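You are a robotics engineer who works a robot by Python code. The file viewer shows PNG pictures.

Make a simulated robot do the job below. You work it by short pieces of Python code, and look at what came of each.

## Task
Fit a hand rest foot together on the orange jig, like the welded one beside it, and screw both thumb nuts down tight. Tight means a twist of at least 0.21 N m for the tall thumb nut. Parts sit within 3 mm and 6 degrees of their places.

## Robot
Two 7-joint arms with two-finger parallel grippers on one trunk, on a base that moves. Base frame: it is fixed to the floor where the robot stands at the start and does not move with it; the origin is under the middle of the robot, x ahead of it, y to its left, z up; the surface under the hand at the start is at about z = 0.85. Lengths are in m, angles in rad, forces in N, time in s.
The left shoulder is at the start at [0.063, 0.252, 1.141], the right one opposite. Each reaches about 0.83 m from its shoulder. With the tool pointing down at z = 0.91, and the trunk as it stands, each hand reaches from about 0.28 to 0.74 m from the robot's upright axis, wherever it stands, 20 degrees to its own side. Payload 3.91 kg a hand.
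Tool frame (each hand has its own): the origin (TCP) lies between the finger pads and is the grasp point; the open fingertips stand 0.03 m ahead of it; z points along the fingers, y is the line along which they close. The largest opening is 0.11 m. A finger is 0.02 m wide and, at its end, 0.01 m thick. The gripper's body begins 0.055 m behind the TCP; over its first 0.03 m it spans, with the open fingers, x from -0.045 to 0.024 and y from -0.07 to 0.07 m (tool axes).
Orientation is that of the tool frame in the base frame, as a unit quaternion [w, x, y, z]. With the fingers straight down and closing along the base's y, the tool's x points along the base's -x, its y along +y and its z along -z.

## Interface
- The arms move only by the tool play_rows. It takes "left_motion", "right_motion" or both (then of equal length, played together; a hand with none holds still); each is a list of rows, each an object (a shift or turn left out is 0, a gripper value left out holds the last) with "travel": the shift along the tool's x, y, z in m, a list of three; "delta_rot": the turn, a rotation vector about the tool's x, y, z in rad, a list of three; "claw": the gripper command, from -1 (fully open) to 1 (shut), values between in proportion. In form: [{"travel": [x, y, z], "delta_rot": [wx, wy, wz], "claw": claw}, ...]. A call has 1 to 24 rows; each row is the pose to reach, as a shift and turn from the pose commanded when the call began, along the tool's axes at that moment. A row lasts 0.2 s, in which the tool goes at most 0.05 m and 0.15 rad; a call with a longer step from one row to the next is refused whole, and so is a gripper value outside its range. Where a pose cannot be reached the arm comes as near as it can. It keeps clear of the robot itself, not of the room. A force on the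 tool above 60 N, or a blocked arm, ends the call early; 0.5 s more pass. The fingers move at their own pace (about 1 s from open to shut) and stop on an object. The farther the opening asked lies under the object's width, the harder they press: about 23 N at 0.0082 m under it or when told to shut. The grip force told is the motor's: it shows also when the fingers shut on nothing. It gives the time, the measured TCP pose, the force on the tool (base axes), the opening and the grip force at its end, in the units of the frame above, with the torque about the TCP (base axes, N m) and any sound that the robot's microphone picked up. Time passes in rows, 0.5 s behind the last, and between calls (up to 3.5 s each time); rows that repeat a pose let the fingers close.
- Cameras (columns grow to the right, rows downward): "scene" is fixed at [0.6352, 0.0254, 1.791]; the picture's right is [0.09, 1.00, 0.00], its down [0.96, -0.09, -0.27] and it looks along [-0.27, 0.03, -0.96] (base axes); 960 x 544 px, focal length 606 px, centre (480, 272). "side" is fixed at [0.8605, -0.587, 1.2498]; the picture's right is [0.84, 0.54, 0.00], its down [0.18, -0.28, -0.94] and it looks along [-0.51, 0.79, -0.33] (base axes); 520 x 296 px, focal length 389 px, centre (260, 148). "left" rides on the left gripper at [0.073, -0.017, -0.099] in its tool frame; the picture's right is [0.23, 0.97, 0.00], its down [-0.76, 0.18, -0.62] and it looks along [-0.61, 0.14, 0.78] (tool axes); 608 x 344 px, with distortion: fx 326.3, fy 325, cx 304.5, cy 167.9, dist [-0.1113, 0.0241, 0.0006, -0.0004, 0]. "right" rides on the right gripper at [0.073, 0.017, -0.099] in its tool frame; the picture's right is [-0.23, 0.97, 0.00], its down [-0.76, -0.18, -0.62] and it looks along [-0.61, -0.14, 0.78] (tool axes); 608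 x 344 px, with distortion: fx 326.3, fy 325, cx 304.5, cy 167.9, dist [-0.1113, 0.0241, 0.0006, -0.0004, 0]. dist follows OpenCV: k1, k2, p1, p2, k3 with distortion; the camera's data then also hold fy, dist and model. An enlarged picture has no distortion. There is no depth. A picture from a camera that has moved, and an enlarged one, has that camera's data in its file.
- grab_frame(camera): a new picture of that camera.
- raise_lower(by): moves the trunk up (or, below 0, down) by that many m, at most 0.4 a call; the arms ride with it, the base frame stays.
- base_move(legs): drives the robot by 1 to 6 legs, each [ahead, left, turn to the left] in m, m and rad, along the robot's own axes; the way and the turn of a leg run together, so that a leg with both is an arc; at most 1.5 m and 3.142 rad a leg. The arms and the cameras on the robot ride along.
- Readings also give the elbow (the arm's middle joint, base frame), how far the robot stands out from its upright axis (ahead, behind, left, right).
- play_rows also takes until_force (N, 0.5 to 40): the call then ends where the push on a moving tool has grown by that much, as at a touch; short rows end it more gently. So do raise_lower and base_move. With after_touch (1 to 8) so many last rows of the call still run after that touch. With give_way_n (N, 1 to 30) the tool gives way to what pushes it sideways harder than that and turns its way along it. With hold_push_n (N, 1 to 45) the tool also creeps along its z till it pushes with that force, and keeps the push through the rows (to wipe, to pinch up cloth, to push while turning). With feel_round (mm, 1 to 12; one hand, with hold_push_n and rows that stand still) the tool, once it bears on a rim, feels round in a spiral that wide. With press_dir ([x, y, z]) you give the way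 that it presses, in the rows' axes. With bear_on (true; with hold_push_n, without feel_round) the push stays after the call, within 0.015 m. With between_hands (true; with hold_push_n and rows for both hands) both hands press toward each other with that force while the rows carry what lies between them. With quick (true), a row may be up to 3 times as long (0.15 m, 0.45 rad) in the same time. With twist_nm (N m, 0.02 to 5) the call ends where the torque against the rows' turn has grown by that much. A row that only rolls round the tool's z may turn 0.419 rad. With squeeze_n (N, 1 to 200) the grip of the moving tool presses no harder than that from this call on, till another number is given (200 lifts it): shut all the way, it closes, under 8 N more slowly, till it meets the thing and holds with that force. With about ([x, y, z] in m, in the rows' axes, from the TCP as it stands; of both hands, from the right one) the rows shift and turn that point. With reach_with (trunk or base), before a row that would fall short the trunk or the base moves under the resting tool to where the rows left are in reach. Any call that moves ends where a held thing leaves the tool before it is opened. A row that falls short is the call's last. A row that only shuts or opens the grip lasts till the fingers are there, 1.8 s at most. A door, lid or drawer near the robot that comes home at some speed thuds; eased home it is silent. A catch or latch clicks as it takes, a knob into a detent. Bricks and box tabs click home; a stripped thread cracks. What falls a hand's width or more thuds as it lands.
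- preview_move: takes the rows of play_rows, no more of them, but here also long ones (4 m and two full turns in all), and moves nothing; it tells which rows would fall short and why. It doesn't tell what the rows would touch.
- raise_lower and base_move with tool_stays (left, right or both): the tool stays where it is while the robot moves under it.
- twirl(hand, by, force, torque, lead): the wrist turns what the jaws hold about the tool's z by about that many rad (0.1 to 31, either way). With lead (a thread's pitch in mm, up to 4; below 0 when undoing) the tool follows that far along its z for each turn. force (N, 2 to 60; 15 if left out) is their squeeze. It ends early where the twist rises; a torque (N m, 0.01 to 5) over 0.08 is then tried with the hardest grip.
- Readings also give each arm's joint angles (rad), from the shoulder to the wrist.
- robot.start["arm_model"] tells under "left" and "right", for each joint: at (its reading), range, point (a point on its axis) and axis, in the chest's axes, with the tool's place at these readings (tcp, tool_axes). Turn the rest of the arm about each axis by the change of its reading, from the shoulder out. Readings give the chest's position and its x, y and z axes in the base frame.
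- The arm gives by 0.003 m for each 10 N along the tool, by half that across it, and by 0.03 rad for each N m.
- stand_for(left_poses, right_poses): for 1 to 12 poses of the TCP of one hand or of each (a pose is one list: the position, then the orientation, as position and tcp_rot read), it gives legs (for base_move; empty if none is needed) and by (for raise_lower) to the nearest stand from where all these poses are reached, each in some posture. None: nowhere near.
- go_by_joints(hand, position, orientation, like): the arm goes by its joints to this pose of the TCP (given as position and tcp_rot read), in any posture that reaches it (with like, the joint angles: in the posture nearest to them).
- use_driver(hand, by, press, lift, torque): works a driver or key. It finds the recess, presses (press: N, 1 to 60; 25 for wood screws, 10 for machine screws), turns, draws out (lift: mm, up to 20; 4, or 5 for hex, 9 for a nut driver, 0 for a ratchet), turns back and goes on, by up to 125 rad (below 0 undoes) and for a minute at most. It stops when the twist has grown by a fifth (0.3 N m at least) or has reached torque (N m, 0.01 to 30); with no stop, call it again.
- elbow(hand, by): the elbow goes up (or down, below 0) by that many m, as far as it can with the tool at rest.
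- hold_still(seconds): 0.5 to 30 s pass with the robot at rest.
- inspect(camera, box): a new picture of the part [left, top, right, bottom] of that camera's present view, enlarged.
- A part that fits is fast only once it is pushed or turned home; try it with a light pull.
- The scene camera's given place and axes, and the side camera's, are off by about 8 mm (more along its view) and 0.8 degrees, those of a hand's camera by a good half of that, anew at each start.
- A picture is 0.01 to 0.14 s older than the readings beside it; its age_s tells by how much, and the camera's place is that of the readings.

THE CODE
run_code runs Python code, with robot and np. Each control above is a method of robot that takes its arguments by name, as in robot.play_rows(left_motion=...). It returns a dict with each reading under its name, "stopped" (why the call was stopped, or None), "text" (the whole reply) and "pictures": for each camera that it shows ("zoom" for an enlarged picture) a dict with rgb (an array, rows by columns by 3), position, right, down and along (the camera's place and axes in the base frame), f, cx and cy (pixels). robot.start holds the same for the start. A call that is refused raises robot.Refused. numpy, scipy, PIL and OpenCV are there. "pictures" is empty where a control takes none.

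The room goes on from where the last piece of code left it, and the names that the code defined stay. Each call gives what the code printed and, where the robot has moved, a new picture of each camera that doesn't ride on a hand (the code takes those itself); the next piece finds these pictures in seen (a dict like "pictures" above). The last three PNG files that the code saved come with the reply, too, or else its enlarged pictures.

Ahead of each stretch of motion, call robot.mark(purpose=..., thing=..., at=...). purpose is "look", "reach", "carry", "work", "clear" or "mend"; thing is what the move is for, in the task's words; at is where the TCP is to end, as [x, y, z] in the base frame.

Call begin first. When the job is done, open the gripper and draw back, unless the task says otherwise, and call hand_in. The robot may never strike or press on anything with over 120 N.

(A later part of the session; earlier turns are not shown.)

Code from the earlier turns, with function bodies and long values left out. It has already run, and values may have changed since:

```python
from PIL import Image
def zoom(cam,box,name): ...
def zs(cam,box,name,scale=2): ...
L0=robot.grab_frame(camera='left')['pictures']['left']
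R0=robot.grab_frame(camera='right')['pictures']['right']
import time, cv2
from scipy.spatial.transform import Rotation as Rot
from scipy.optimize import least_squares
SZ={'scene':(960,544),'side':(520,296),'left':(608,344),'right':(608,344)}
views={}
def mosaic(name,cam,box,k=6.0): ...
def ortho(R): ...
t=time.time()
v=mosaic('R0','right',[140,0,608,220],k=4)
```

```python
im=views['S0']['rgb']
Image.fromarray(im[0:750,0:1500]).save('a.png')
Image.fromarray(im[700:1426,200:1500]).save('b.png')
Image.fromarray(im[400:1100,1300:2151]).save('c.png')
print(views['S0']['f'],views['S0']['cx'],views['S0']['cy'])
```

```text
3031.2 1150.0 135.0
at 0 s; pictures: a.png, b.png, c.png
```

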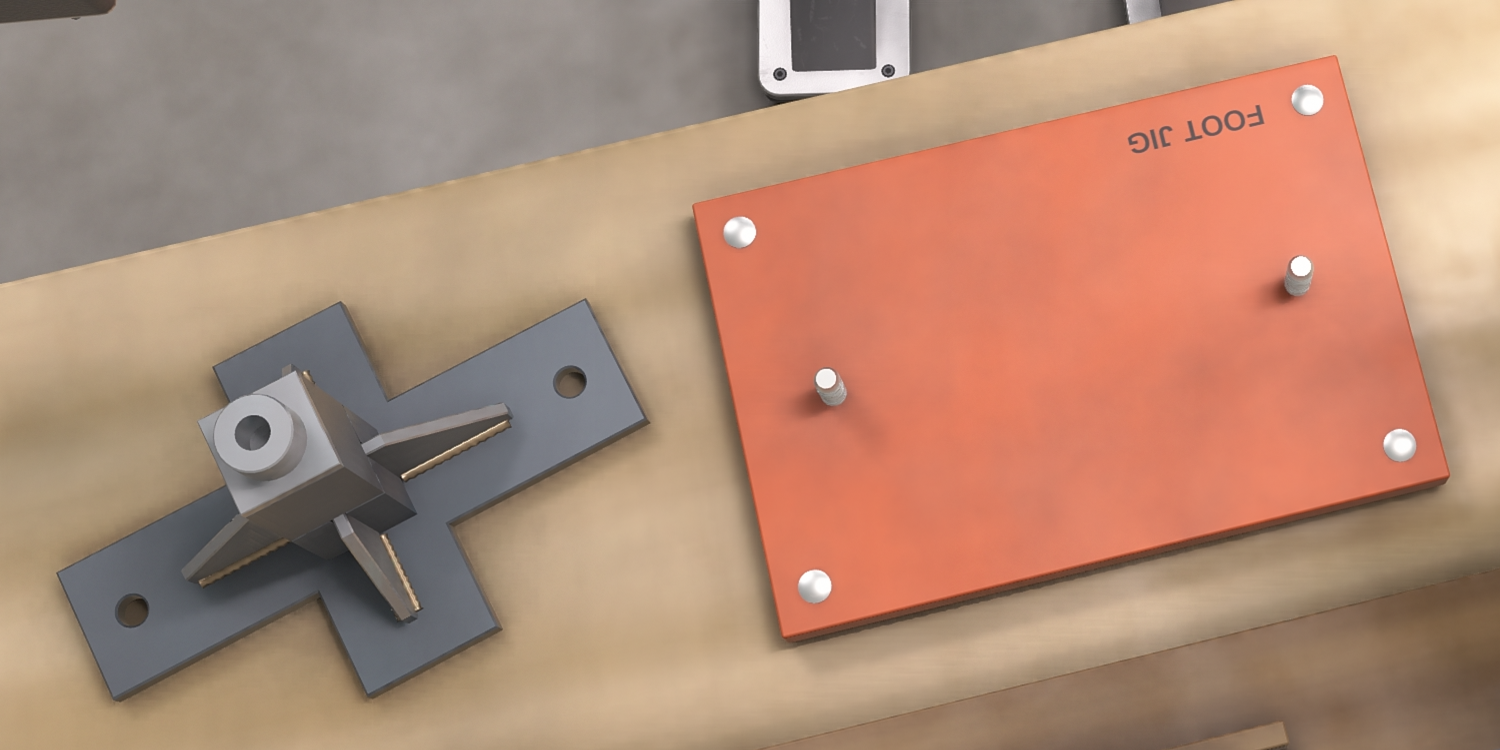

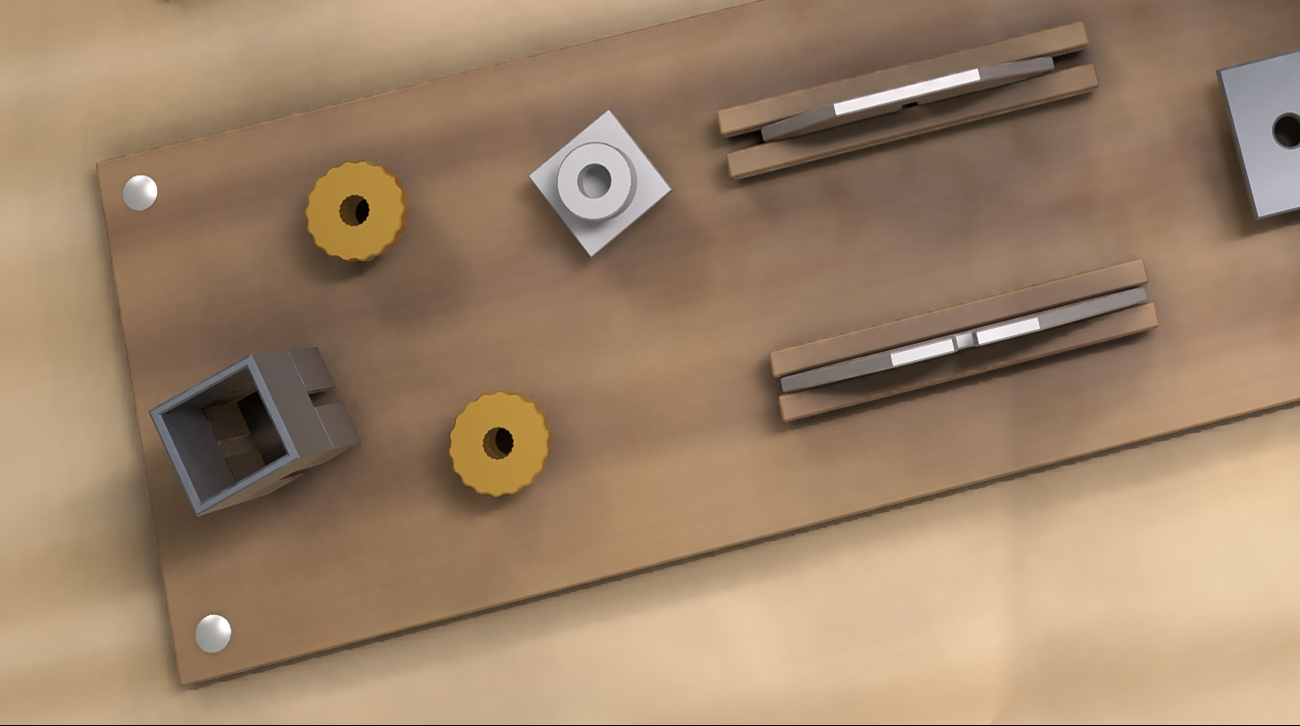

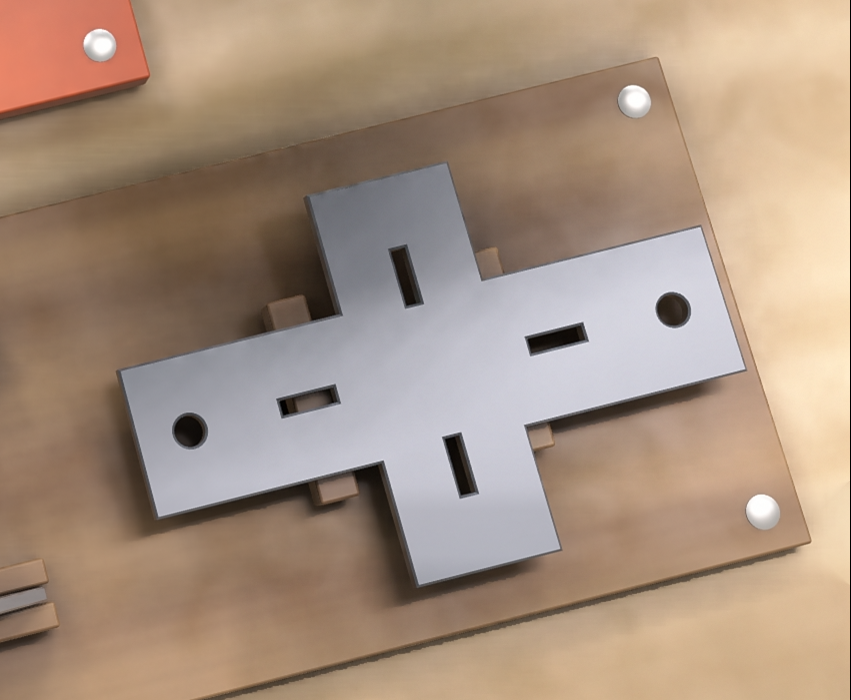

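```python
obs={
'S0':dict(J1=(739.5,232),J2=(1307,100),J3=(1399.5,445),J4=(814.5,586),T1=(826,378),T2=(1301,266),B1=(340,892.5),B2=(1934,501.5),B3=(2063,912),
  H1=(1490,830.5),H2=(1973,709.5),K1=(1608.5,801),K2=(1856.5,739),K3=(1706,676),K4=(1760.5,865),N1=(554.5,910.5),N2=(698,1143),C=(794,880.5),SC=(253,432.5),SH1=(132,610),SH2=(570,381.5),
  U1=(349,1111),U2=(450,1054),U3=(499,1157),U4=(397,1216)),
'D0':dict(J1=(392.5,370.5),J2=(642,159),J3=(910,209),J4=(704,444),T1=(568.5,317),T2=(754,145.5),B1=(636.5,813.5),B2=(1158,94),B3=(1460.5,142.5),
  H1=(1218,229.5),H2=(1304,82.5),K1=(1242.5,189.5),K2=(1286,115),K3=(1192,138.5),K4=(1338,163),N1=(819.5,605.5),N2=(1116,614.5),C=(940.5,459),SC=(264.5,293.5),SH1=(191,836),SH2=(376.5,505),
  U1=(905,531),U2=(916,463),U3=(1041,471),U4=(1036,541)),
'L0':dict(J3=(894,43),B2=(1484,312),B3=(1413.5,673),H1=(904,505),H2=(1407,543.5),K1=(1027.5,515),K2=(1286,535),K3=(1160.5,436),K4=(1155.5,604),N2=(84,539),C=(104,350)),
'R0':dict(J3=(1602.5,117),J4=(1020,325),T1=(1060,160),B1=(660.5,581.5),H1=(1586.5,466),K1=(1699,433),K3=(1837.5,321.5),K4=(1806.5,464),N1=(837,607.5),N2=(949.5,722),C=(1024.5,579),SC=(584,430.5),SH1=(442,408),SH2=(779,157),
  U1=(757,830),U2=(825,795),U3=(866,842),U4=(801,875))}
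def q2R(q): return Rot.from_quat([q[1],q[2],q[3],q[0]]).as_matrix()
def R2q(R):
    q=Rot.from_matrix(R).as_quat(); return [float(q[3]),float(q[0]),float(q[1]),float(q[2])]
HE={}
for h,n in (('left','L0'),('right','R0')):
    Rt=q2R(robot.start[h+'_tcp_rot']); pt=np.array(robot.start[h+'_position'])
    HE[h]=(Rt.T@views[n]['R'],Rt.T@(views[n]['pos']-pt)); print(h,HE[h][0].T,HE[h][1], robot.start[h+'_tcp_rot'])
corr={c:np.zeros(6) for c in SZ}
vcorr={}
def campose(v,cr=None,vc=None):
    cr=corr[v['cam']] if cr is None else cr
    vc=vcorr.get(v['name'],np.zeros(6)) if vc is None else vc
    c=cr+vc
    return v['R']@Rot.from_rotvec(c[:3]).as_matrix(), v['pos']+v['R']@c[3:]
def proj(v,P,pose=None):
    R,p=campose(v) if pose is None else pose
    Q=(np.atleast_2d(P)-p)@R
    return np.c_[v['f']*Q[:,0]/Q[:,2]+v['cx'],v['f']*Q[:,1]/Q[:,2]+v['cy']]
def ray(v,uv):
    R,p=campose(v); d=R@np.array([(uv[0]-v['cx'])/v['f'],(uv[1]-v['cy'])/v['f'],1]); return p,d/np.linalg.norm(d)
def onz(v,uv,z):
    p,d=ray(v,uv); return p+d*(z-p[2])/d[2]
def tri(pairs):
    A=np.zeros((3,3));b=np.zeros(3)
    for n,uv in pairs:
        p,d=ray(views[n],uv); M=np.eye(3)-np.outer(d,d); A+=M; b+=M@p
    return np.linalg.solve(A,b)
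levels=[['J1','J2','J3','J4'],['T1','T2'],['B1','B2','B3'],['H1','H2','K1','K2','K3','K4'],['N1','N2'],['SH1','SH2'],['U1','U2','U3','U4']]
def BA():
    names=sorted({k for o in obs.values() for k in o if sum(k in oo for oo in obs.values())>1})
    P0=np.array([tri([(n,o[k]) for n,o in obs.items() if k in o]) for k in names])
    cams=list(SZ); ix={k:i for i,k in enumerate(names)}
    def res(x,det=False):
        P=x[24:].reshape(-1,3); out=[]
        for n,o in obs.items():
            v=views[n]; ci=cams.index(v['cam']); ks=[k for k in o if k in ix]
            e=proj(v,P[[ix[k] for k in ks]],campose(v,x[6*ci:6*ci+6]))-np.array([o[k] for k in ks])
            if det: print(n,{k:tuple(np.round(ee,1)) for k,ee in zip(ks,e) if np.abs(ee).max()>1},e.std())
            out.append(e.ravel()/0.8)
        for i,c in enumerate(cams):
            s=1 if c in('scene','side') else 0.55
            out.append(x[6*i:6*i+6]/(s*np.array([.008,.008,.008,.005,.005,.008])))
        for g in levels:
            z=P[[ix[k] for k in g],2]; out.append((z-z.mean())/0.0002)
        return np.concatenate(out)
    s=least_squares(res,np.r_[np.concatenate([corr[c] for c in cams]),P0.ravel()],x_scale=0.001)
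    res(s.x,True); sd=np.sqrt(np.diag(np.linalg.inv(s.jac.T@s.jac)))
    for i,c in enumerate(cams): corr[c]=s.x[6*i:6*i+6]; print(c,corr[c],sd[6*i:6*i+6])
    P=s.x[24:].reshape(-1,3)
    for k in names: print(k,P[ix[k]],sd[24+3*ix[k]:27+3*ix[k]])
    return dict(zip(names,P))
PT=BA()
```

```text
left [[ 0.2285  0.9736 -0.0009]
 [-0.7605  0.1779 -0.6245]
 [-0.6078  0.1433  0.7811]] [ 0.0728 -0.0182 -0.0972] [-0.001, 0.001, 1.0, -0.002]
right [[-0.2283  0.9736  0.0021]
 [-0.7614 -0.1772 -0.6236]
 [-0.6068 -0.1439  0.7817]] [ 0.0726  0.0174 -0.0988] [0.001, 0.0, 1.0, 0.001]
S0 {} 0.23235748386155322
D0 {} 0.27535184528443996
L0 {'J3': (np.float64(0.2), np.float64(-1.3))} 0.4066750246168453
R0 {} 0.26773886166708427
scene [-0.0061  0.0037  0.0004 -0.0035 -0.0014  0.0016] [0.0024 0.002  0.0025 0.0023 0.0027 0.0043]
side [-0.0001  0.0054  0.0067 -0.0004 -0.0022 -0.0071] [0.0011 0.0024 0.0017 0.0025 0.0028 0.0048]
left [ 0.0044 -0.0004 -0.0009  0.0008 -0.001  -0.002 ] [0.0031 0.0022 0.0021 0.0022 0.002  0.0025]
right [ 0.0032  0.0021 -0.0007  0.0015  0.0006  0.004 ] [0.0022 0.002  0.0021 0.0021 0.0019 0.0025]
B1 [ 0.5868 -0.2112  0.8645] [0.0025 0.0023 0.0034]
B2 [0.5163 0.2781 0.8645] [0.0024 0.0027 0.0034]
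B3 [0.6406 0.2961 0.8645] [0.0028 0.0028 0.0034]
C [ 0.5972 -0.0738  0.896 ] [0.0024 0.0019 0.0032]
H1 [0.6019 0.1276 0.8856] [0.0025 0.0021 0.0033]
H2 [0.5809 0.2737 0.8856] [0.0026 0.0026 0.0033]
J1 [ 0.398  -0.0813  0.8685] [0.0022 0.0019 0.0034]
J2 [0.3719 0.1    0.8685] [0.0023 0.002  0.0034]
J3 [0.4845 0.1162 0.8686] [0.0023 0.002  0.0034]
J4 [ 0.5104 -0.0651  0.8686] [0.0023 0.0019 0.0034]
K1 [0.597  0.1631 0.8857] [0.0025 0.0022 0.0033]
K2 [0.5862 0.2381 0.8856] [0.0026 0.0025 0.0033]
K3 [0.5636 0.1966 0.8856] [0.0025 0.0023 0.0033]
K4 [0.6191 0.2046 0.8856] [0.0026 0.0023 0.0033]
N1 [ 0.5989 -0.1437  0.889 ] [0.0025 0.002  0.0033]
N2 [ 0.6664 -0.1061  0.889 ] [0.0027 0.002  0.0033]
SC [ 0.468  -0.2049  0.9715] [0.0022 0.0022 0.0029]
SH1 [ 0.4971 -0.2728  0.8616] [0.0023 0.0025 0.0034]
SH2 [ 0.4391 -0.1372  0.8617] [0.0022 0.002  0.0034]
T1 [ 0.4515 -0.0554  0.8917] [0.0022 0.0018 0.0033]
T2 [0.4306 0.0906 0.8917] [0.0022 0.002  0.0033]
U1 [ 0.6473 -0.1878  0.9532] [0.0026 0.0022 0.003 ]
U2 [ 0.6355 -0.1609  0.9531] [0.0025 0.0021 0.003 ]
U3 [ 0.6626 -0.1489  0.9533] [0.0026 0.0021 0.003 ]
U4 [ 0.6745 -0.1759  0.9534] [0.0027 0.0022 0.003 ]
at 0 s; pictures: none, as the robot has not moved
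```

```python
def T(**k): return tri(list(k.items()))
def frame(c,a):  # u along long axis, v perpendicular (pointing +x-ish)
    a=np.array([a[0],a[1],0]); a/=np.linalg.norm(a); b=np.array([a[1],-a[0],0])
    return lambda P:np.round(np.array([(P-c)@a,(P-c)@b,P[2]-c[2]])*1000,1)
pc=(PT['H1']+PT['H2'])/2; F=frame(pc,PT['H2']-PT['H1'])
print('plate yaw',np.degrees(np.arctan2(-(PT['H2']-PT['H1'])[0],(PT['H2']-PT['H1'])[1])),'jig yaw',np.degrees(np.arctan2(-(PT['T2']-PT['T1'])[0],(PT['T2']-PT['T1'])[1])))
for k in ['H1','H2','K1','K2','K3','K4']: print(k,F(PT[k]))
S0,D0,L0,R0=[views[k] for k in('S0','D0','L0','R0')]
zp=pc[2]
for uv in [(117,371),(156,520),(383,462),(417,588),(562,550),(527,426),(746,371),(702,225),(482,279),(448,162),(304,197),(339,315)]:
    print(F(onz(S0,(uv[0]+1300,uv[1]+400),zp-0.0005)),end=' ')
print('\nslot L0',[F(onz(L0,uv,zp)) for uv in [(996,505),(1058,509),(1059,525),(997,520),(1151,407),(1171,408),(1170,465),(1151,464)]])
print('hole',[F(onz(L0,uv,zp)) for uv in [(1390,543),(1424.5,543),(886.5,505),(921.5,505)]])
print('plate bottom corner',F(T(L0=(843,422),D0=(1146,256))), F(T(L0=(1083,318),D0=(1101,166))))
print('bar',F(T(S0=(1565,703),L0=(1018,403))),F(T(S0=(1659,895),D0=(1324,216))),F(T(S0=(1797,647),L0=(1270,422))))
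zb=PT['B1'][2]
print('board corners',T(S0=(1958,457),L0=(1533,273),D0=(1139,83)),T(S0=(297,864),R0=(625,565),D0=(574,834)))
print('jig corners',T(S0=(784,638),R0=(991,369),D0=(724,475)),T(S0=(1449,476),R0=(1641,141),D0=(953,203),L0=(952,100)))
# rib B
b1=T(S0=(1034,803),L0=(346,385),D0=(1009,295)); b2=T(S0=(1177,768),L0=(520,398),D0=(1049,241))
b3=T(S0=(1180,780),L0=(525,413),D0=(1060,242)); b4=T(S0=(1037,815),L0=(352,399),D0=(1021,297))
print('ribB top',b1,b2,b3,b4); cB=(b1+b2+b3+b4)/4; FB=frame(cB,b2+b3-b1-b4); print(cB,[FB(b) for b in(b1,b2,b3,b4)])
print('ribB ends',FB(T(S0=(965,840),D0=(994,429))),FB(T(S0=(1251,757),L0=(664,353))))
print('rack',FB(T(S0=(918,812),L0=(277,296))),FB(T(S0=(1283,722),L0=(704,330))),FB(T(S0=(932,878),D0=(1006,449))))
a1=T(S0=(1091,1054),D0=(1231,341)); a2=T(S0=(1237,1018),D0=(1263,281)); a3=T(S0=(1240,1329),D0=(1274,282)); a4=T(S0=(1094,1066),D0=(1244,343))
cA=(a1+a2+a3+a4)/4; FA=frame(cA,a2+a3-a1-a4); print('ribA',cA,[FA(b) for b in(a1,a2,a3,a4)])
print('ribA ends',FA(T(S0=(981,1079),D0=(1199,491),R0=(1142,656))))
print('tube bottom',T(S0=(519,1047),R0=(803,656)), 'slot top line',T(D0=(902,702),R0=(750,750)))
print('cap flange',T(S0=(809,810),R0=(1021,512),L0=(140,257)),T(S0=(872,889),R0=(1071,557),L0=(235,360)),T(S0=(729,876),R0=(960,561),L0=(58,301),D0=(884,479)),T(S0=(791,956),L0=(156,396)))
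print('cap plug bottom',T(R0=(1016,501),L0=(185,251)))
print('sample flange',T(S0=(297,371),R0=(597,333)),T(S0=(198,421),R0=(514,400),D0=(193,370)),T(S0=(342,465),R0=(659,413),D0=(343,324)))
for h,v,uvs in(('left',L0,[((796,390),-1),((797,540),-1)]),('right',R0,[((178,561),-1),((249,686),-1),((1153,355),1),((1150,510),1)])):
    Rt=q2R(robot.start[h+'_tcp_rot']); pt=np.array(robot.start[h+'_position'])
    for uv,s in uvs:
        p,d=ray(v,uv); p=Rt.T@(p-pt); d=Rt.T@d
        print(h,p+d*(0.03-p[2])/d[2],p+d*(s*0.055-p[1])/d[1])
```

```text
plate yaw 8.202026531348075 jig yaw 8.16522228052725
H1 [-73.8  -0.   -0. ]
H2 [73.8  0.   0. ]
K1 [-37.9   0.2   0.1]
K2 [37.8  0.2 -0. ]
K3 [  0. -28.  -0.]
K4 [-0. 28. -0.]
[-90.  -21.4  -0.5] [-89.9  22.1  -0.5] [-21.5  21.9  -0.5] [-22.   58.   -0.5] [21.7 57.8 -0.5] [22.2 22.  -0.5] [89.2 22.  -0.5] [ 89.8 -21.6  -0.5] [ 21.7 -21.8  -0.5] [ 21.8 -57.2  -0.5] [-22.8 -57.3  -0.5] [-22.3 -21.6  -0.5] 
slot L0 [array([-47.1,  -2.3,   0. ]), array([-29.1,  -2.6,   0. ]), array([-29. ,   2.7,   0. ]), array([-47. ,   2.6,   0. ]), array([ -2.9, -36.7,   0. ]), array([  2.6, -36.9,   0. ]), array([  2.9, -19.6,   0. ]), array([ -2.5, -19.4,   0. ])]
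hole [array([68.8,  0.2,  0. ]), array([79. , -0.7,  0. ]), array([-78.8,   0.4,   0. ]), array([-68.7,  -0.4,   0. ])]
plate bottom corner [-90.4 -21.3  -7. ] [-22.3 -57.3  -7.5]
bar [-41.1 -30.5  -9.1] [-29.6  29.2  -8.7] [ 30.7 -30.3 -10.1]
board corners [0.5033 0.288  0.8633] [ 0.5772 -0.2238  0.863 ]
jig corners [ 0.5248 -0.0756  0.8677] [0.4949 0.1305 0.8677]
ribB top [ 0.5831 -0.0031  0.9128] [0.5772 0.0382 0.9123] [0.5808 0.0388 0.9126] [ 0.5867 -0.0025  0.9129]
[0.5819 0.0178 0.9126] [array([-20.9,  -1.8,   0.2]), array([20.8, -1.8, -0.4]), array([20.9,  1.8, -0. ]), array([-20.8,   1.8,   0.2])]
ribB ends [-43.6   2.  -33.9] [ 43.4  -2.  -33.9]
rack [-55.3  -9.4 -33.3] [ 55.3  -9.5 -34.4] [-55.3  10.  -32.4]
ribA [0.6619 0.0225 0.9179] [array([-18.3,  -1.4,  -5.6]), array([ 15.9, -25.2,  -5.4]), array([18.6, 25.2, 16.5]), array([-16.2,   1.4,  -5.5])]
ribA ends [-45.   17.6 -38.2]
tube bottom [ 0.6358 -0.1604  0.8658] slot top line [ 0.6474 -0.188   0.9067]
cap flange [ 0.5774 -0.0702  0.8801] [ 0.6013 -0.053   0.8812] [ 0.5903 -0.0917  0.8903] [ 0.6178 -0.0777  0.8808]
cap plug bottom [ 0.5806 -0.0694  0.8661]
sample flange [ 0.4484 -0.1968  0.9547] [ 0.4607 -0.2244  0.9566] [ 0.4756 -0.1851  0.9553]
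left [ 0.0078 -0.0568  0.03  ] [ 0.0109 -0.055   0.024 ]
left [-0.012  -0.0568  0.03  ] [-0.0079 -0.055   0.0239]
right [ 0.0075 -0.0565  0.03  ] [ 0.0087 -0.055   0.0275]
right [-0.0119 -0.0563  0.03  ] [-0.0105 -0.055   0.0278]
right [0.0075 0.0575 0.03  ] [0.0115 0.055  0.0219]
right [-0.0118  0.0575  0.03  ] [-0.0066  0.055   0.0219]
at 0 s; pictures: none, as the robot has not moved
```

```python
a3=T(S0=(1240,1029),D0=(1274,282)); cA=(a1+a2+a3+a4)/4; FA=frame(cA,a2+a3-a1-a4); print('ribA',cA,[FA(b) for b in(a1,a2,a3,a4)],FA(T(S0=(981,1079),D0=(1199,491),R0=(1142,656))))
RD=np.diag([-1.,1,-1])
def Ryaw(d): return Rot.from_euler('z',d,degrees=True).as_matrix()@RD
def pose(p,d): return [float(x) for x in p]+R2q(Ryaw(d))
jc=(PT['T1']+PT['T2'])/2
LP=[pose([pc[0],pc[1],0.907],-36.8),pose([jc[0],jc[1],0.897],-36.8),pose([cA[0],cA[1],0.915],-81.8),pose([cA[0],cA[1],0.98],-81.8),pose([jc[0],jc[1],0.92],-81.8),pose([cB[0],cB[1],0.915],-81.8),pose([jc[0],jc[1],0.93],8.2)]
RP=[pose([0.655,-0.168,0.95],23.6),pose([0.655,-0.168,1.02],23.6),pose([jc[0],jc[1],1.02],8.2),pose([0.597,-0.074,0.91],35),pose([jc[0],jc[1],1.03],8.2),pose([0.599,-0.144,0.907],0),pose([0.666,-0.106,0.907],0),pose([0.4515,-0.055,0.92],98-180),pose([0.43,0.09,0.92],98)]
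for p in LP: print('L',np.round(p[:3],3),robot.stand_for(left_poses=[p])['text'])
for p in RP: print('R',np.round(p[:3],3),robot.stand_for(right_poses=[p])['text'])
print(robot.stand_for(left_poses=LP,right_poses=RP))
```

```text
ribA [0.6511 0.0278 0.9125] [array([-20.9,  -1.8,  -0.2]), array([20.8, -1.6,  0. ]), array([20.9,  1.6,  0.3]), array([-20.8,   1.8,  -0.1])] [-53.7  -1.5 -32.8]
L [0.591 0.201 0.907] legs: []
by: -0.1
L [0.441 0.018 0.897] legs: []
by: 0.0
L [0.651 0.028 0.915] legs: [[0.15, 0.0, 0.0]]
by: 0.0
L [0.651 0.028 0.98 ] legs: [[0.15, 0.0, 0.0]]
by: 0.0
L [0.441 0.018 0.92 ] legs: []
by: 0.0
L [0.582 0.018 0.915] legs: [[0.075, 0.0, 0.0]]
by: 0.0
L [0.441 0.018 0.93 ] legs: []
by: 0.0
R [ 0.655 -0.168  0.95 ] legs: [[0.075, 0.075, 0.0]]
by: 0.0
R [ 0.655 -0.168  1.02 ] legs: [[0.15, 0.0, 0.0]]
by: 0.0
R [0.441 0.018 1.02 ] legs: []
by: 0.0
R [ 0.597 -0.074  0.91 ] legs: [[0.075, 0.0, 0.0]]
by: 0.0
R [0.441 0.018 1.03 ] legs: []
by: 0.0
R [ 0.599 -0.144  0.907] legs: [[0.075, 0.0, 0.0]]
by: 0.0
R [ 0.666 -0.106  0.907] legs: [[0.15, 0.0, 0.0]]
by: 0.0
R [ 0.452 -0.055  0.92 ] legs: []
by: 0.0
R [0.43 0.09 0.92] legs: []
by: 0.0
{'stopped': None, 'text': 'legs: [[0.15, 0.0, 0.0]]\nby: 0.0', 'legs': [[0.15, 0.0, 0.0]], 'by': 0.0, 'pictures': {}}
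at 0 s; pictures: scene, side
```

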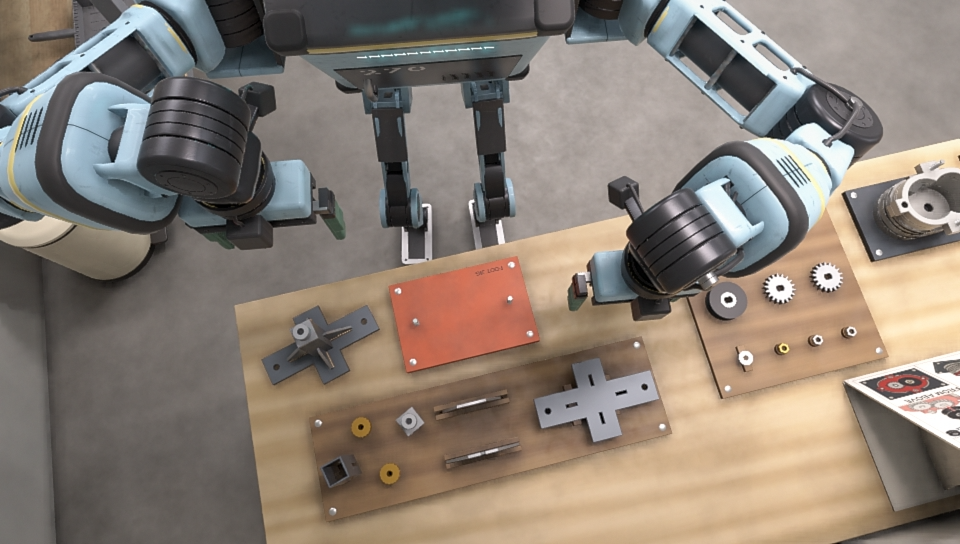

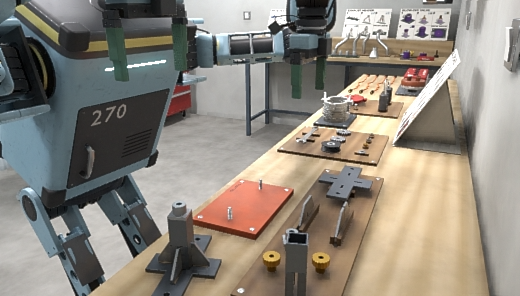

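```python
def plain(name,cam,p):
    v=dict(name=name,cam=cam,rgb=p['rgb'],f=p['f'],cx=p['cx'],cy=p['cy'],pos=np.array(p['position']),R=ortho(np.array([p['right'],p['down'],p['along']]).T)); views[name]=v; return v
plain('s','scene',robot.start['pictures']['scene']); plain('d','side',robot.start['pictures']['side'])
print('270',T(s=(385,71),d=(109,115)),'panel bottom',T(s=(365,84),d=(70,188)),T(s=(512,78),d=(155,160)),'panel top',T(s=(338,68),d=(80,105)),T(s=(531,62),d=(166,87)))
print('table edge',onz(views['s'],(235,305),0.852),onz(views['s'],(480,250),0.852),onz(views['s'],(620,216),0.852))
print('knee if z=.45',onz(views['s'],(398,225),0.45),'toe',onz(views['s'],(417,264),0.02))
AM=robot.start['arm_model']
def fk(h,q,cp,cR):
    m=AM[h]; R=np.eye(3); t=np.zeros(3); pts=[]
    for i in range(7):
        a=np.array(m['axis'][i]); a/=np.linalg.norm(a); p=np.array(m['point'][i])
        pts.append(cp+cR@(R@p+t))
        Ri=Rot.from_rotvec(a*(q[i]-m['at'][i])).as_matrix()
        t=t+R@(p-Ri@p); R=R@Ri
    return cp+cR@(R@np.array(m['tcp'])+t), cR@R@np.array(m['tool_axes']).T, pts
cp0=np.array(robot.start['chest position']); cR0=np.array(robot.start['chest axes']).T
print(fk('left',AM['left']['at'],cp0,cR0)[:2])
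def ik(h,p,R,cp,cR,q0=None):
    rg=np.array(AM[h]['range']); q0=np.clip(AM[h]['at'] if q0 is None else q0,rg[:,0]+.03,rg[:,1]-.03)
    def r(q):
        pp,RR,_=fk(h,q,cp,cR); return np.r_[(pp-p)*100,Rot.from_matrix(R.T@RR).as_rotvec()*30,(q-q0)*0.03]
    s=least_squares(r,q0,bounds=(rg[:,0]+.02,rg[:,1]-.02)); return s.x,np.linalg.norm(s.fun[:3])*10
for dx,dz in((0.10,0),(0.13,0),(0.1,-0.05)):
    print(dx,dz)
    for h,PP in(('left',LP),('right',RP)):
        for p in PP:
            q,e=ik(h,np.array(p[:3]),q2R(p[3:]),cp0+[dx,0,dz],cR0); print(h,np.round(p[:3],3),np.round(q,2),round(e,1))
zs('side',[0,90,260,296],'a.png'); zs('scene',[320,0,600,280],'b.png',1)
```

```text
270 [ 0.1196 -0.0596  1.0346] panel bottom [ 0.0145 -0.1178  0.8503] [0.022  0.1439 0.8386] panel top [ 0.1266 -0.1236  1.0686] [0.1266 0.1349 1.0612]
table edge [ 0.3918 -0.3404  0.852 ] [0.3373 0.0535 0.852 ] [0.3004 0.2889 0.852 ]
knee if z=.45 [ 0.1314 -0.1186  0.45  ] toe [ 0.1014 -0.1136  0.02  ]
(array([0.4834, 0.2125, 1.0992]), array([[-1.    , -0.0003, -0.001 ],
       [-0.0003,  1.    , -0.0016],
       [ 0.001 , -0.0015, -1.    ]]))
0.1 0
left [0.591 0.201 0.907] [ 1.76  0.74 -1.35  1.85  1.39 -1.66  0.43] 0.0
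left [0.441 0.018 0.897] [ 1.72  0.3  -1.46  2.11  1.32 -1.74  1.13] 0.0
left [0.651 0.028 0.915] [ 1.87  0.2  -1.44  1.34  1.4  -1.63 -0.31] 0.0
left [0.651 0.028 0.98 ] [ 1.96  0.2  -1.37  1.34  1.46 -1.74 -0.3 ] 0.0
left [0.441 0.018 0.92 ] [ 1.8   0.29 -1.46  2.12  1.4  -1.72  0.37] 0.0
left [0.582 0.018 0.915] [ 1.84  0.26 -1.44  1.63  1.39 -1.66 -0.08] 0.0
left [0.441 0.018 0.93 ] [ 1.73  0.28 -1.37  2.12  1.38 -1.82  1.93] 0.0
right [ 0.655 -0.168  0.95 ] [ 1.98  0.57 -1.5   1.55 -1.61  1.61 -2.58] 0.0
right [ 0.655 -0.168  1.02 ] [ 2.08  0.56 -1.43  1.53 -1.54  1.74 -2.58] 0.0
right [0.441 0.018 1.02 ] [ 2.1   0.19 -1.42  2.01 -1.44  1.69 -1.44] 0.0
right [ 0.597 -0.074  0.91 ] [ 1.93  0.42 -1.56  1.68 -1.67  1.55 -2.48] 0.0
right [0.441 0.018 1.03 ] [ 2.12  0.19 -1.4   2.01 -1.41  1.7  -1.45] 0.0
right [ 0.599 -0.144  0.907] [ 1.9   0.6  -1.53  1.77 -1.69  1.56 -1.97] 0.0
right [ 0.666 -0.106  0.907] [ 1.93  0.39 -1.55  1.41 -1.66  1.54 -2.12] 0.0
right [ 0.452 -0.055  0.92 ] [ 1.81  0.42 -1.46  2.18 -1.73  1.7   0.02] 0.0
right [0.43 0.09 0.92] [ 1.97 -0.03 -1.61  1.84 -1.64  1.55 -2.98] 0.0
0.13 0
left [0.591 0.201 0.907] [ 1.74  0.79 -1.34  1.97  1.39 -1.67  0.51] 0.0
left [0.441 0.018 0.897] [ 1.7   0.28 -1.47  2.19  1.31 -1.76  1.23] 0.0
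left [0.651 0.028 0.915] [ 1.86  0.25 -1.44  1.49  1.4  -1.64 -0.21] 0.0
left [0.651 0.028 0.98 ] [ 1.94  0.24 -1.36  1.49  1.47 -1.75 -0.2 ] 0.0
left [0.441 0.018 0.92 ] [ 1.79  0.28 -1.47  2.2   1.4  -1.74  0.47] 0.0
left [0.582 0.018 0.915] [ 1.83  0.29 -1.45  1.75  1.39 -1.67  0.02] 0.0
left [0.441 0.018 0.93 ] [ 1.72  0.26 -1.38  2.21  1.39 -1.83  2.04] 0.0
right [ 0.655 -0.168  0.95 ] [ 1.97  0.62 -1.49  1.69 -1.62  1.62 -2.49] 0.0
right [ 0.655 -0.168  1.02 ] [ 2.06  0.61 -1.41  1.67 -1.53  1.75 -2.49] 0.0
right [0.441 0.018 1.02 ] [ 2.11  0.17 -1.41  2.09 -1.42  1.68 -1.34] 0.0
right [ 0.597 -0.074  0.91 ] [ 1.92  0.45 -1.56  1.81 -1.68  1.56 -2.39] 0.0
right [0.441 0.018 1.03 ] [ 2.13  0.17 -1.4   2.09 -1.39  1.69 -1.35] 0.0
right [ 0.599 -0.144  0.907] [ 1.88  0.64 -1.52  1.89 -1.7   1.57 -1.89] 0.0
right [ 0.666 -0.106  0.907] [ 1.92  0.45 -1.54  1.56 -1.67  1.55 -2.03] 0.0
right [ 0.452 -0.055  0.92 ] [ 1.79  0.41 -1.46  2.27 -1.73  1.72  0.12] 0.0
right [0.43 0.09 0.92] [ 1.97 -0.05 -1.62  1.92 -1.65  1.55 -2.88] 0.0
0.1 -0.05
left [0.591 0.201 0.907] [ 1.82  0.74 -1.28  1.86  1.46 -1.75  0.44] 0.0
left [0.441 0.018 0.897] [ 1.81  0.28 -1.38  2.12  1.45 -1.79  1.17] 0.0
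left [0.651 0.028 0.915] [ 1.94  0.2  -1.39  1.34  1.44 -1.71 -0.3 ] 0.0
left [0.651 0.028 0.98 ] [ 2.03  0.18 -1.32  1.31  1.5  -1.81 -0.3 ] 0.0
left [0.441 0.018 0.92 ] [ 1.86  0.28 -1.35  2.12  1.52 -1.8   0.4 ] 0.0
left [0.582 0.018 0.915] [ 1.91  0.26 -1.37  1.64  1.46 -1.74 -0.07] 0.0
left [0.441 0.018 0.93 ] [ 1.86  0.27 -1.32  2.12  1.53 -1.83  1.97] 0.0
right [ 0.655 -0.168  0.95 ] [ 2.05  0.56 -1.45  1.54 -1.56  1.7  -2.58] 0.0
right [ 0.655 -0.168  1.02 ] [ 2.15  0.53 -1.39  1.48 -1.49  1.82 -2.59] 0.0
right [0.441 0.018 1.02 ] [ 2.2   0.18 -1.35  1.97 -1.32  1.73 -1.46] 0.0
right [ 0.597 -0.074  0.91 ] [ 1.99  0.42 -1.5   1.69 -1.6   1.63 -2.48] 0.0
right [0.441 0.018 1.03 ] [ 2.22  0.18 -1.34  1.95 -1.3   1.74 -1.46] 0.0
right [ 0.599 -0.144  0.907] [ 1.97  0.6  -1.47  1.78 -1.61  1.64 -1.97] 0.0
right [ 0.666 -0.106  0.907] [ 2.    0.4  -1.51  1.42 -1.6   1.62 -2.12] 0.0
right [ 0.452 -0.055  0.92 ] [ 1.98  0.42 -1.46  2.18 -1.55  1.67  0.04] 0.0
right [0.43 0.09 0.92] [ 2.03 -0.03 -1.51  1.85 -1.56  1.63 -2.97] 0.0
at 0 s; pictures: a.png, b.png
```

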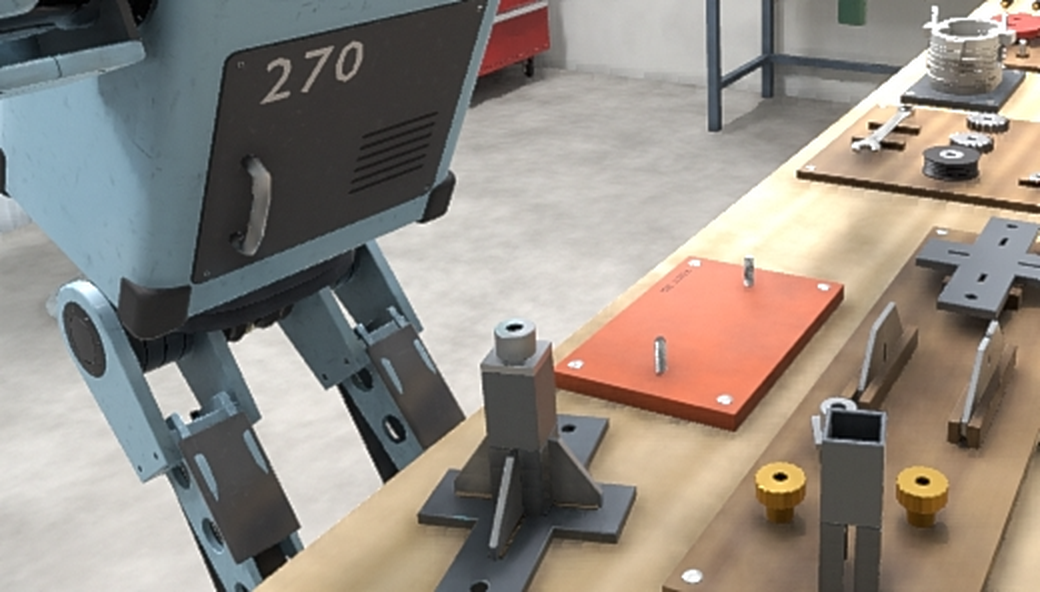

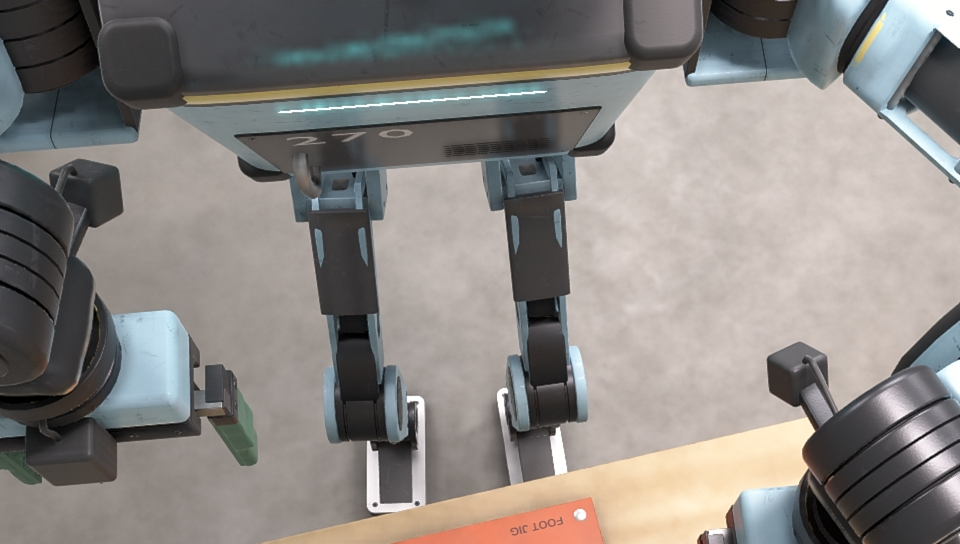

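```python
v=mosaic('D0f','side',[90,0,345,110],k=6); Image.fromarray(v['rgb']).save('a.png')
v=mosaic('L0f','left',[100,60,560,300],k=3); Image.fromarray(v['rgb']).save('b.png')
```

```text
at 0 s; pictures: a.png, b.png
```

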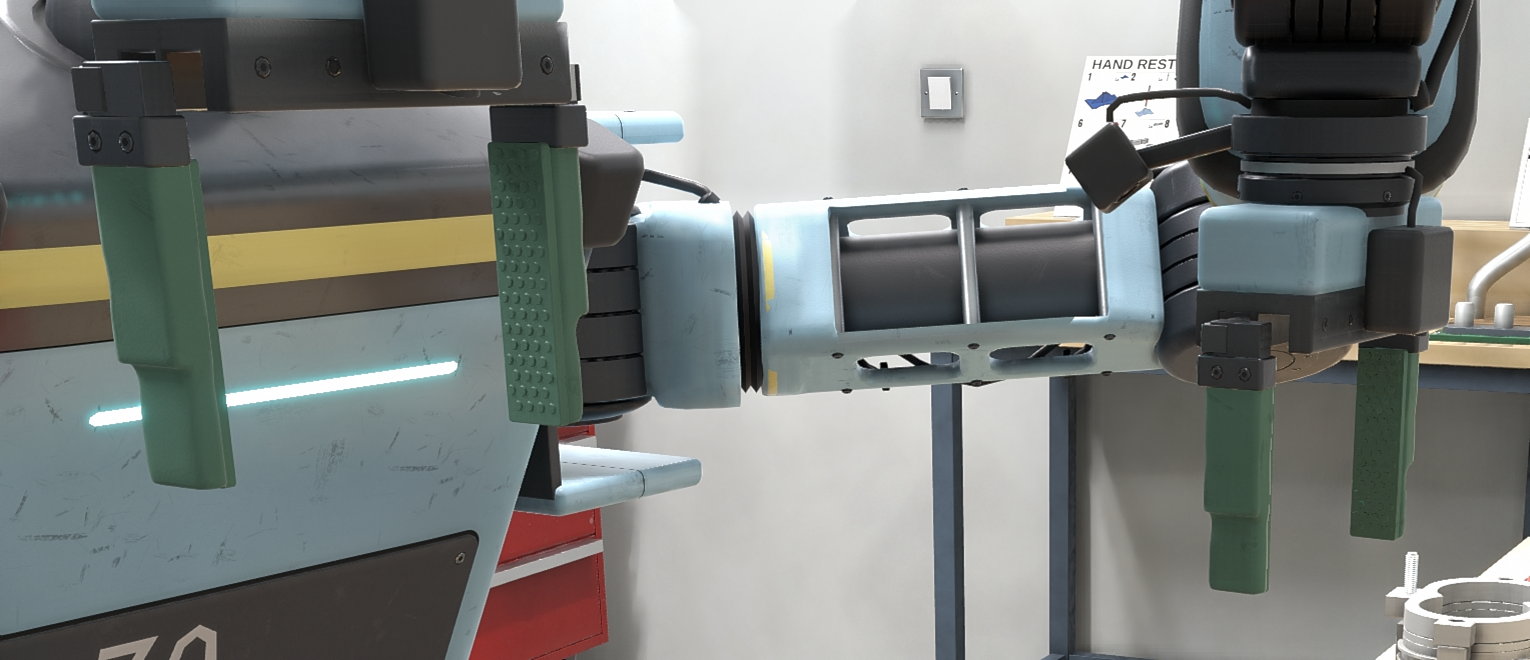

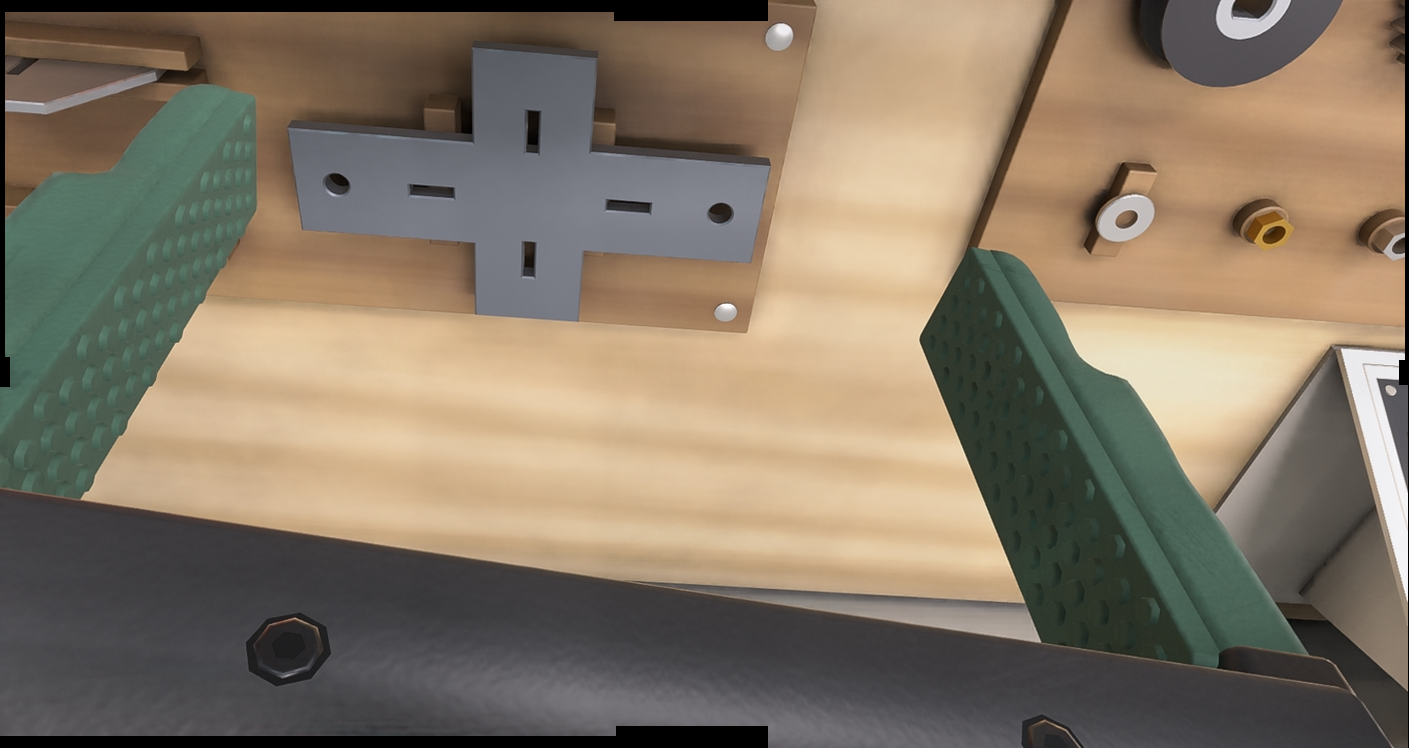

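```python
def tool0(h): return q2R(robot.start[h+'_tcp_rot']),np.array(robot.start[h+'_position'])
Rt,pt=tool0('right')
for pr in [dict(D0f=(509,422),R0=(1153,355)),dict(D0f=(560,425),R0=(1150,510)),dict(D0f=(236,487),R0=(249,686))]:
    P=T(**pr); print(Rt.T@(P-pt),[np.round(proj(views[k],P)[0]-uv,1) for k,uv in pr.items()])
def onplane(v,uv,P0,n):
    p,d=ray(v,uv); return p+d*((P0-p)@n)/(d@n)
for uv in[(228,110),(568,104),(490,106),(490,143)]: print('body',Rt.T@(onplane(views['D0f'],uv,pt+Rt@[-0.024,0,0],Rt[:,0])-pt))
Rt,pt=tool0('left')
for pr in [dict(D0f=(1350,537),L0f=(972,247)),dict(D0f=(1397,540),L0f=(920,340)),dict(D0f=(1269,591),L0=(797,540))]:
    P=T(**pr); print(Rt.T@(P-pt),[np.round(proj(views[k],P)[0]-uv,1) for k,uv in pr.items()])
for uv in[(1107,213),(1065,160),(1150,175)]: print('cam',Rt.T@(onplane(views['D0f'],uv,pt+Rt@[0,-0.03,0],Rt[:,1])-pt))
for uv in[(1413,335),(1368,330),(1413,230)]: print('box',Rt.T@(onplane(views['D0f'],uv,pt+Rt@[0,-0.02,0],Rt[:,1])-pt))
zs('side',[265,3,335,43],'a.png');
```

```text
[0.0087 0.0567 0.0277] [array([ 0.3, -0.2]), array([-0.8, -0.6])]
[-0.0102  0.0568  0.0273] [array([-0.4,  0.3]), array([1.1, 0.8])]
[-0.0103 -0.0548  0.0275] [array([-0.1,  0. ]), array([0.1, 0. ])]
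body [-0.024  -0.0558 -0.0578]
body [-0.024   0.054  -0.0569]
body [-0.024   0.0257 -0.057 ]
body [-0.024   0.0246 -0.0482]
[0.0088 0.0564 0.0284] [array([ 0.3, -0.2]), array([-0.3, -0.9])]
[-0.0112  0.0565  0.0279] [array([-0.7,  0.6]), array([0.6, 1.9])]
[-0.0109 -0.0561  0.0279] [array([-0.8,  0.3]), array([1. , 2.6])]
cam [ 0.0735 -0.03   -0.0995]
cam [ 0.0918 -0.03   -0.1178]
cam [ 0.0556 -0.03   -0.1133]
box [-0.0462 -0.02   -0.0613]
box [-0.0289 -0.02   -0.062 ]
box [-0.0441 -0.02   -0.0969]
at 0 s; pictures: a.png
```

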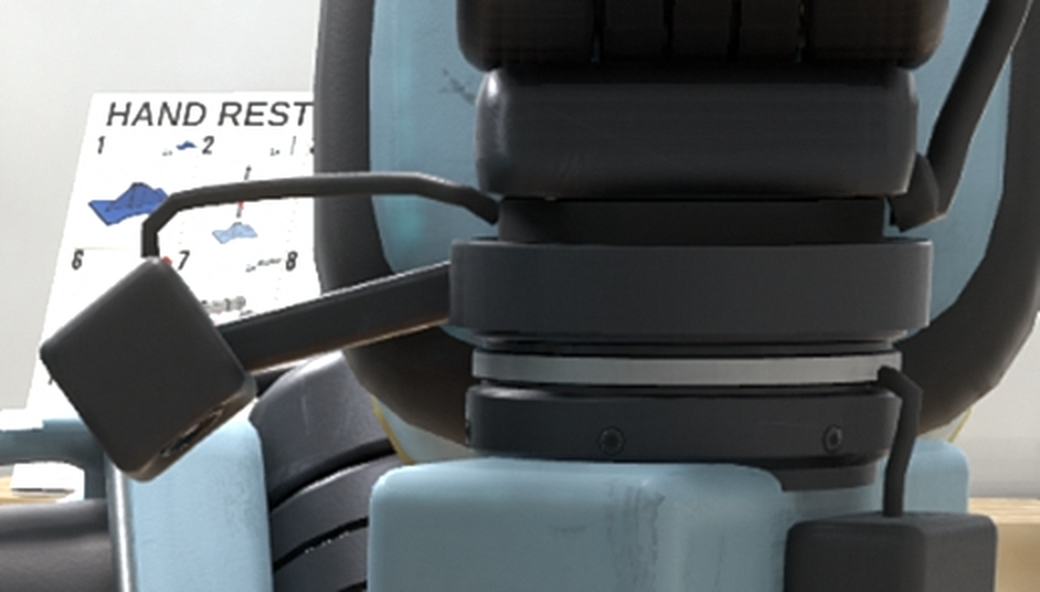

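```python
last=dict(robot.start); log=[]
def upd(r):
    last.update({k:v for k,v in r.items() if k!='pictures'}); log.append({k:v for k,v in r.items() if k!='pictures'}); return r
def cur(h): return np.array(last[h+'_position']),q2R(last[h+'_tcp_rot'])
def yawtilt(R):
    M=R@RD.T; y=np.degrees(np.arctan2(M[1,0]-M[0,1],M[0,0]+M[1,1])); return round(y,2),np.round(np.degrees(R[:2,2]),2)
def rep(h,r=None):
    r=last if r is None else r
    print('t',r.get('time_s'),'stop',r.get('stopped'),h,r[h+'_position'],yawtilt(q2R(r[h+'_tcp_rot'])),'F',r[h+'_wrist_force'],'T',r[h+'_torque'],'open',r[h+'_opening'],r[h+'_gripper_force'],{k:v for k,v in r.items() if k not in robot.start})
robot.mark(purpose='reach',thing='base plate of the foot',at=[0.604,0.211,1.10])
r=upd(robot.base_move(legs=[[0.12,0,0]])); print(r['text'])
```

```text
time_s: 1.8
left_position: [0.6026, 0.2113, 1.1001]
left_tcp_rot: [0.0, 0.001, 1.0, -0.002]
left_wrist_force: [-0.9, -0.4, 0.0]
left_torque: [-0.01, 0.02, -0.01]
left_opening: 0.11
left_gripper_force: 0.1
left_joint angles: [2.037, 0.702, -1.122, 1.785, 1.681, -2.011, 1.11]
left_elbow: [0.4519, 0.4475, 1.1559]
right_position: [0.5161, -0.1685, 1.1854]
right_tcp_rot: [0.001, 0.0, 1.0, 0.001]
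right_wrist_force: [-1.9, 0.6, -0.2]
right_torque: [-0.03, 0.01, 0.0]
right_opening: 0.1102
right_gripper_force: 0.0
right_joint angles: [2.325, 0.656, -1.171, 1.916, -1.119, 2.011, -1.731]
right_elbow: [0.4497, -0.4355, 1.2344]
trunk travel left (down, up): [-0.404, 0.11]
robot x, y, heading: [0.1182, 0.0011, -0.002]
stands out: [0.533, 0.29, 0.523, 0.506]
chest position: [0.1624, 0.0011, 1.1492]
chest axes: [[0.896, 0.0, -0.4441], [0.0, 1.0, 0.0], [0.4441, 0.0, 0.896]]
at 2 s; pictures: scene, side
```

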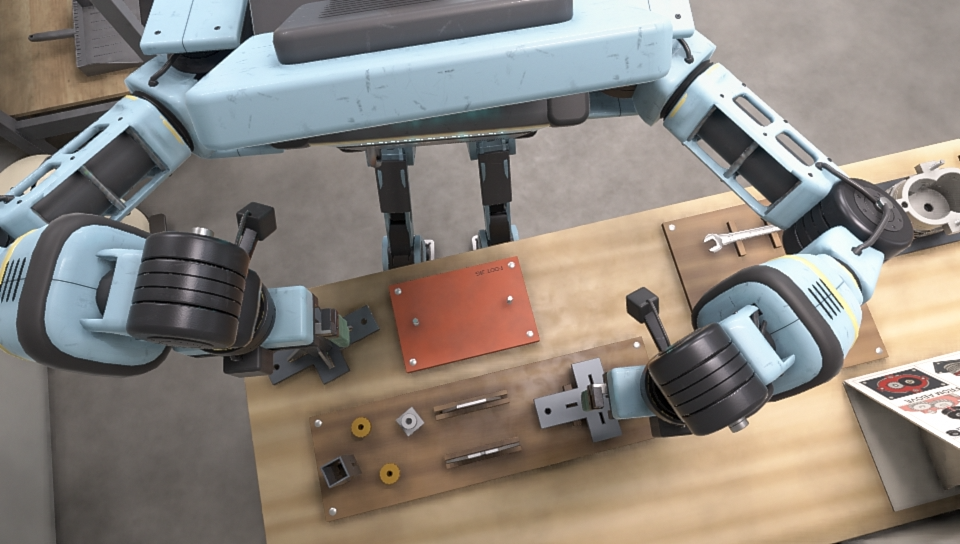

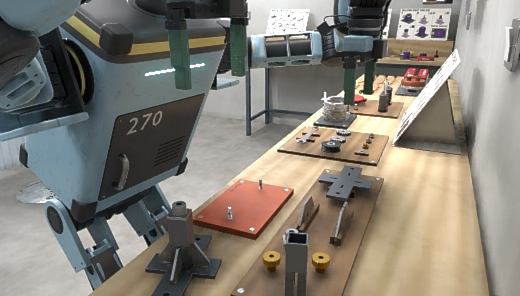

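```python
def hview(name,h,box,k=4,show=True):
    v=mosaic(name,h,box,k); v['tool']=cur(h); v['open']=last[h+'_opening']; v['q']=last[h+'_joint angles']; v['chest']=(np.array(last['chest position']),np.array(last['chest axes']).T)
    pt,Rt=v['tool']; print(name,v['rgb'].shape,'cam in tool',Rt.T@(v['pos']-pt),np.degrees(Rot.from_matrix(HE[h][0].T@Rt.T@v['R']).as_rotvec()))
    if show: Image.fromarray(v['rgb']).save(name+'.png')
    return v
hview('L1','left',[0,0,400,90]); hview('R1','right',[230,0,608,110])
def mkrows(h,wps,start=None,vmax=0.04,wmax=0.13,claw=None,minrows=3,radius=0.03):
    """smooth rows through waypoints [(p,R),...]; corners rounded; eased ends"""
    p0,R0=cur(h) if start is None else start
    X=[np.zeros(6)]+[np.r_[np.array(p)-p0,Rot.from_matrix(R@R0.T).as_rotvec()] for p,R in wps]
    pts=[X[0]]
    for i in range(1,len(X)-1):
        a,b,c=X[i-1],X[i],X[i+1]; la=np.linalg.norm((b-a)[:3])+1e-9; lc=np.linalg.norm((c-b)[:3])+1e-9
        A=b+(a-b)*min(radius/la,0.45); C=b+(c-b)*min(radius/lc,0.45)
        for t in np.linspace(0,1,9): pts.append((1-t)**2*A+2*t*(1-t)*b+t*t*C)
    pts.append(X[-1]); pts=np.array(pts); d=np.diff(pts,axis=0)
    s=np.r_[0,np.cumsum(np.maximum(np.linalg.norm(d[:,:3],axis=1)/vmax,np.linalg.norm(d[:,3:],axis=1)/wmax)+1e-9)]
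    n=minrows
    while True:
        w=np.minimum(1,np.minimum(np.arange(n)+1,n-np.arange(n))/2.6)
        if w.sum()>=s[-1]: break
        n+=1
    ss=np.cumsum(w)/w.sum()*s[-1]; rows=[]
    for t in ss:
        x=np.array([np.interp(t,s,pts[:,j]) for j in range(6)])
        row={'travel':[float(a) for a in R0.T@x[:3]],'delta_rot':[float(a) for a in R0.T@x[3:]]}
        if claw is not None: row['claw']=float(claw)
        rows.append(row)
    return rows
def cl(w): return float(np.clip(1-2*w/0.11,-1,1))
rows=mkrows('left',[([pc[0],pc[1],0.95],Ryaw(-36.8))])
print(len(rows),robot.preview_move(left_motion=rows)['text'])
```

```text
L1 (395, 1585, 3) cam in tool [ 0.0736 -0.0181 -0.0972] [0.2029 0.0826 0.124 ]
R1 (471, 1508, 3) cam in tool [ 0.0746  0.0175 -0.1007] [0.0655 0.1144 0.0087]
7 every row is in reach
at 2 s; pictures: scene, side, L1.png, R1.png
```

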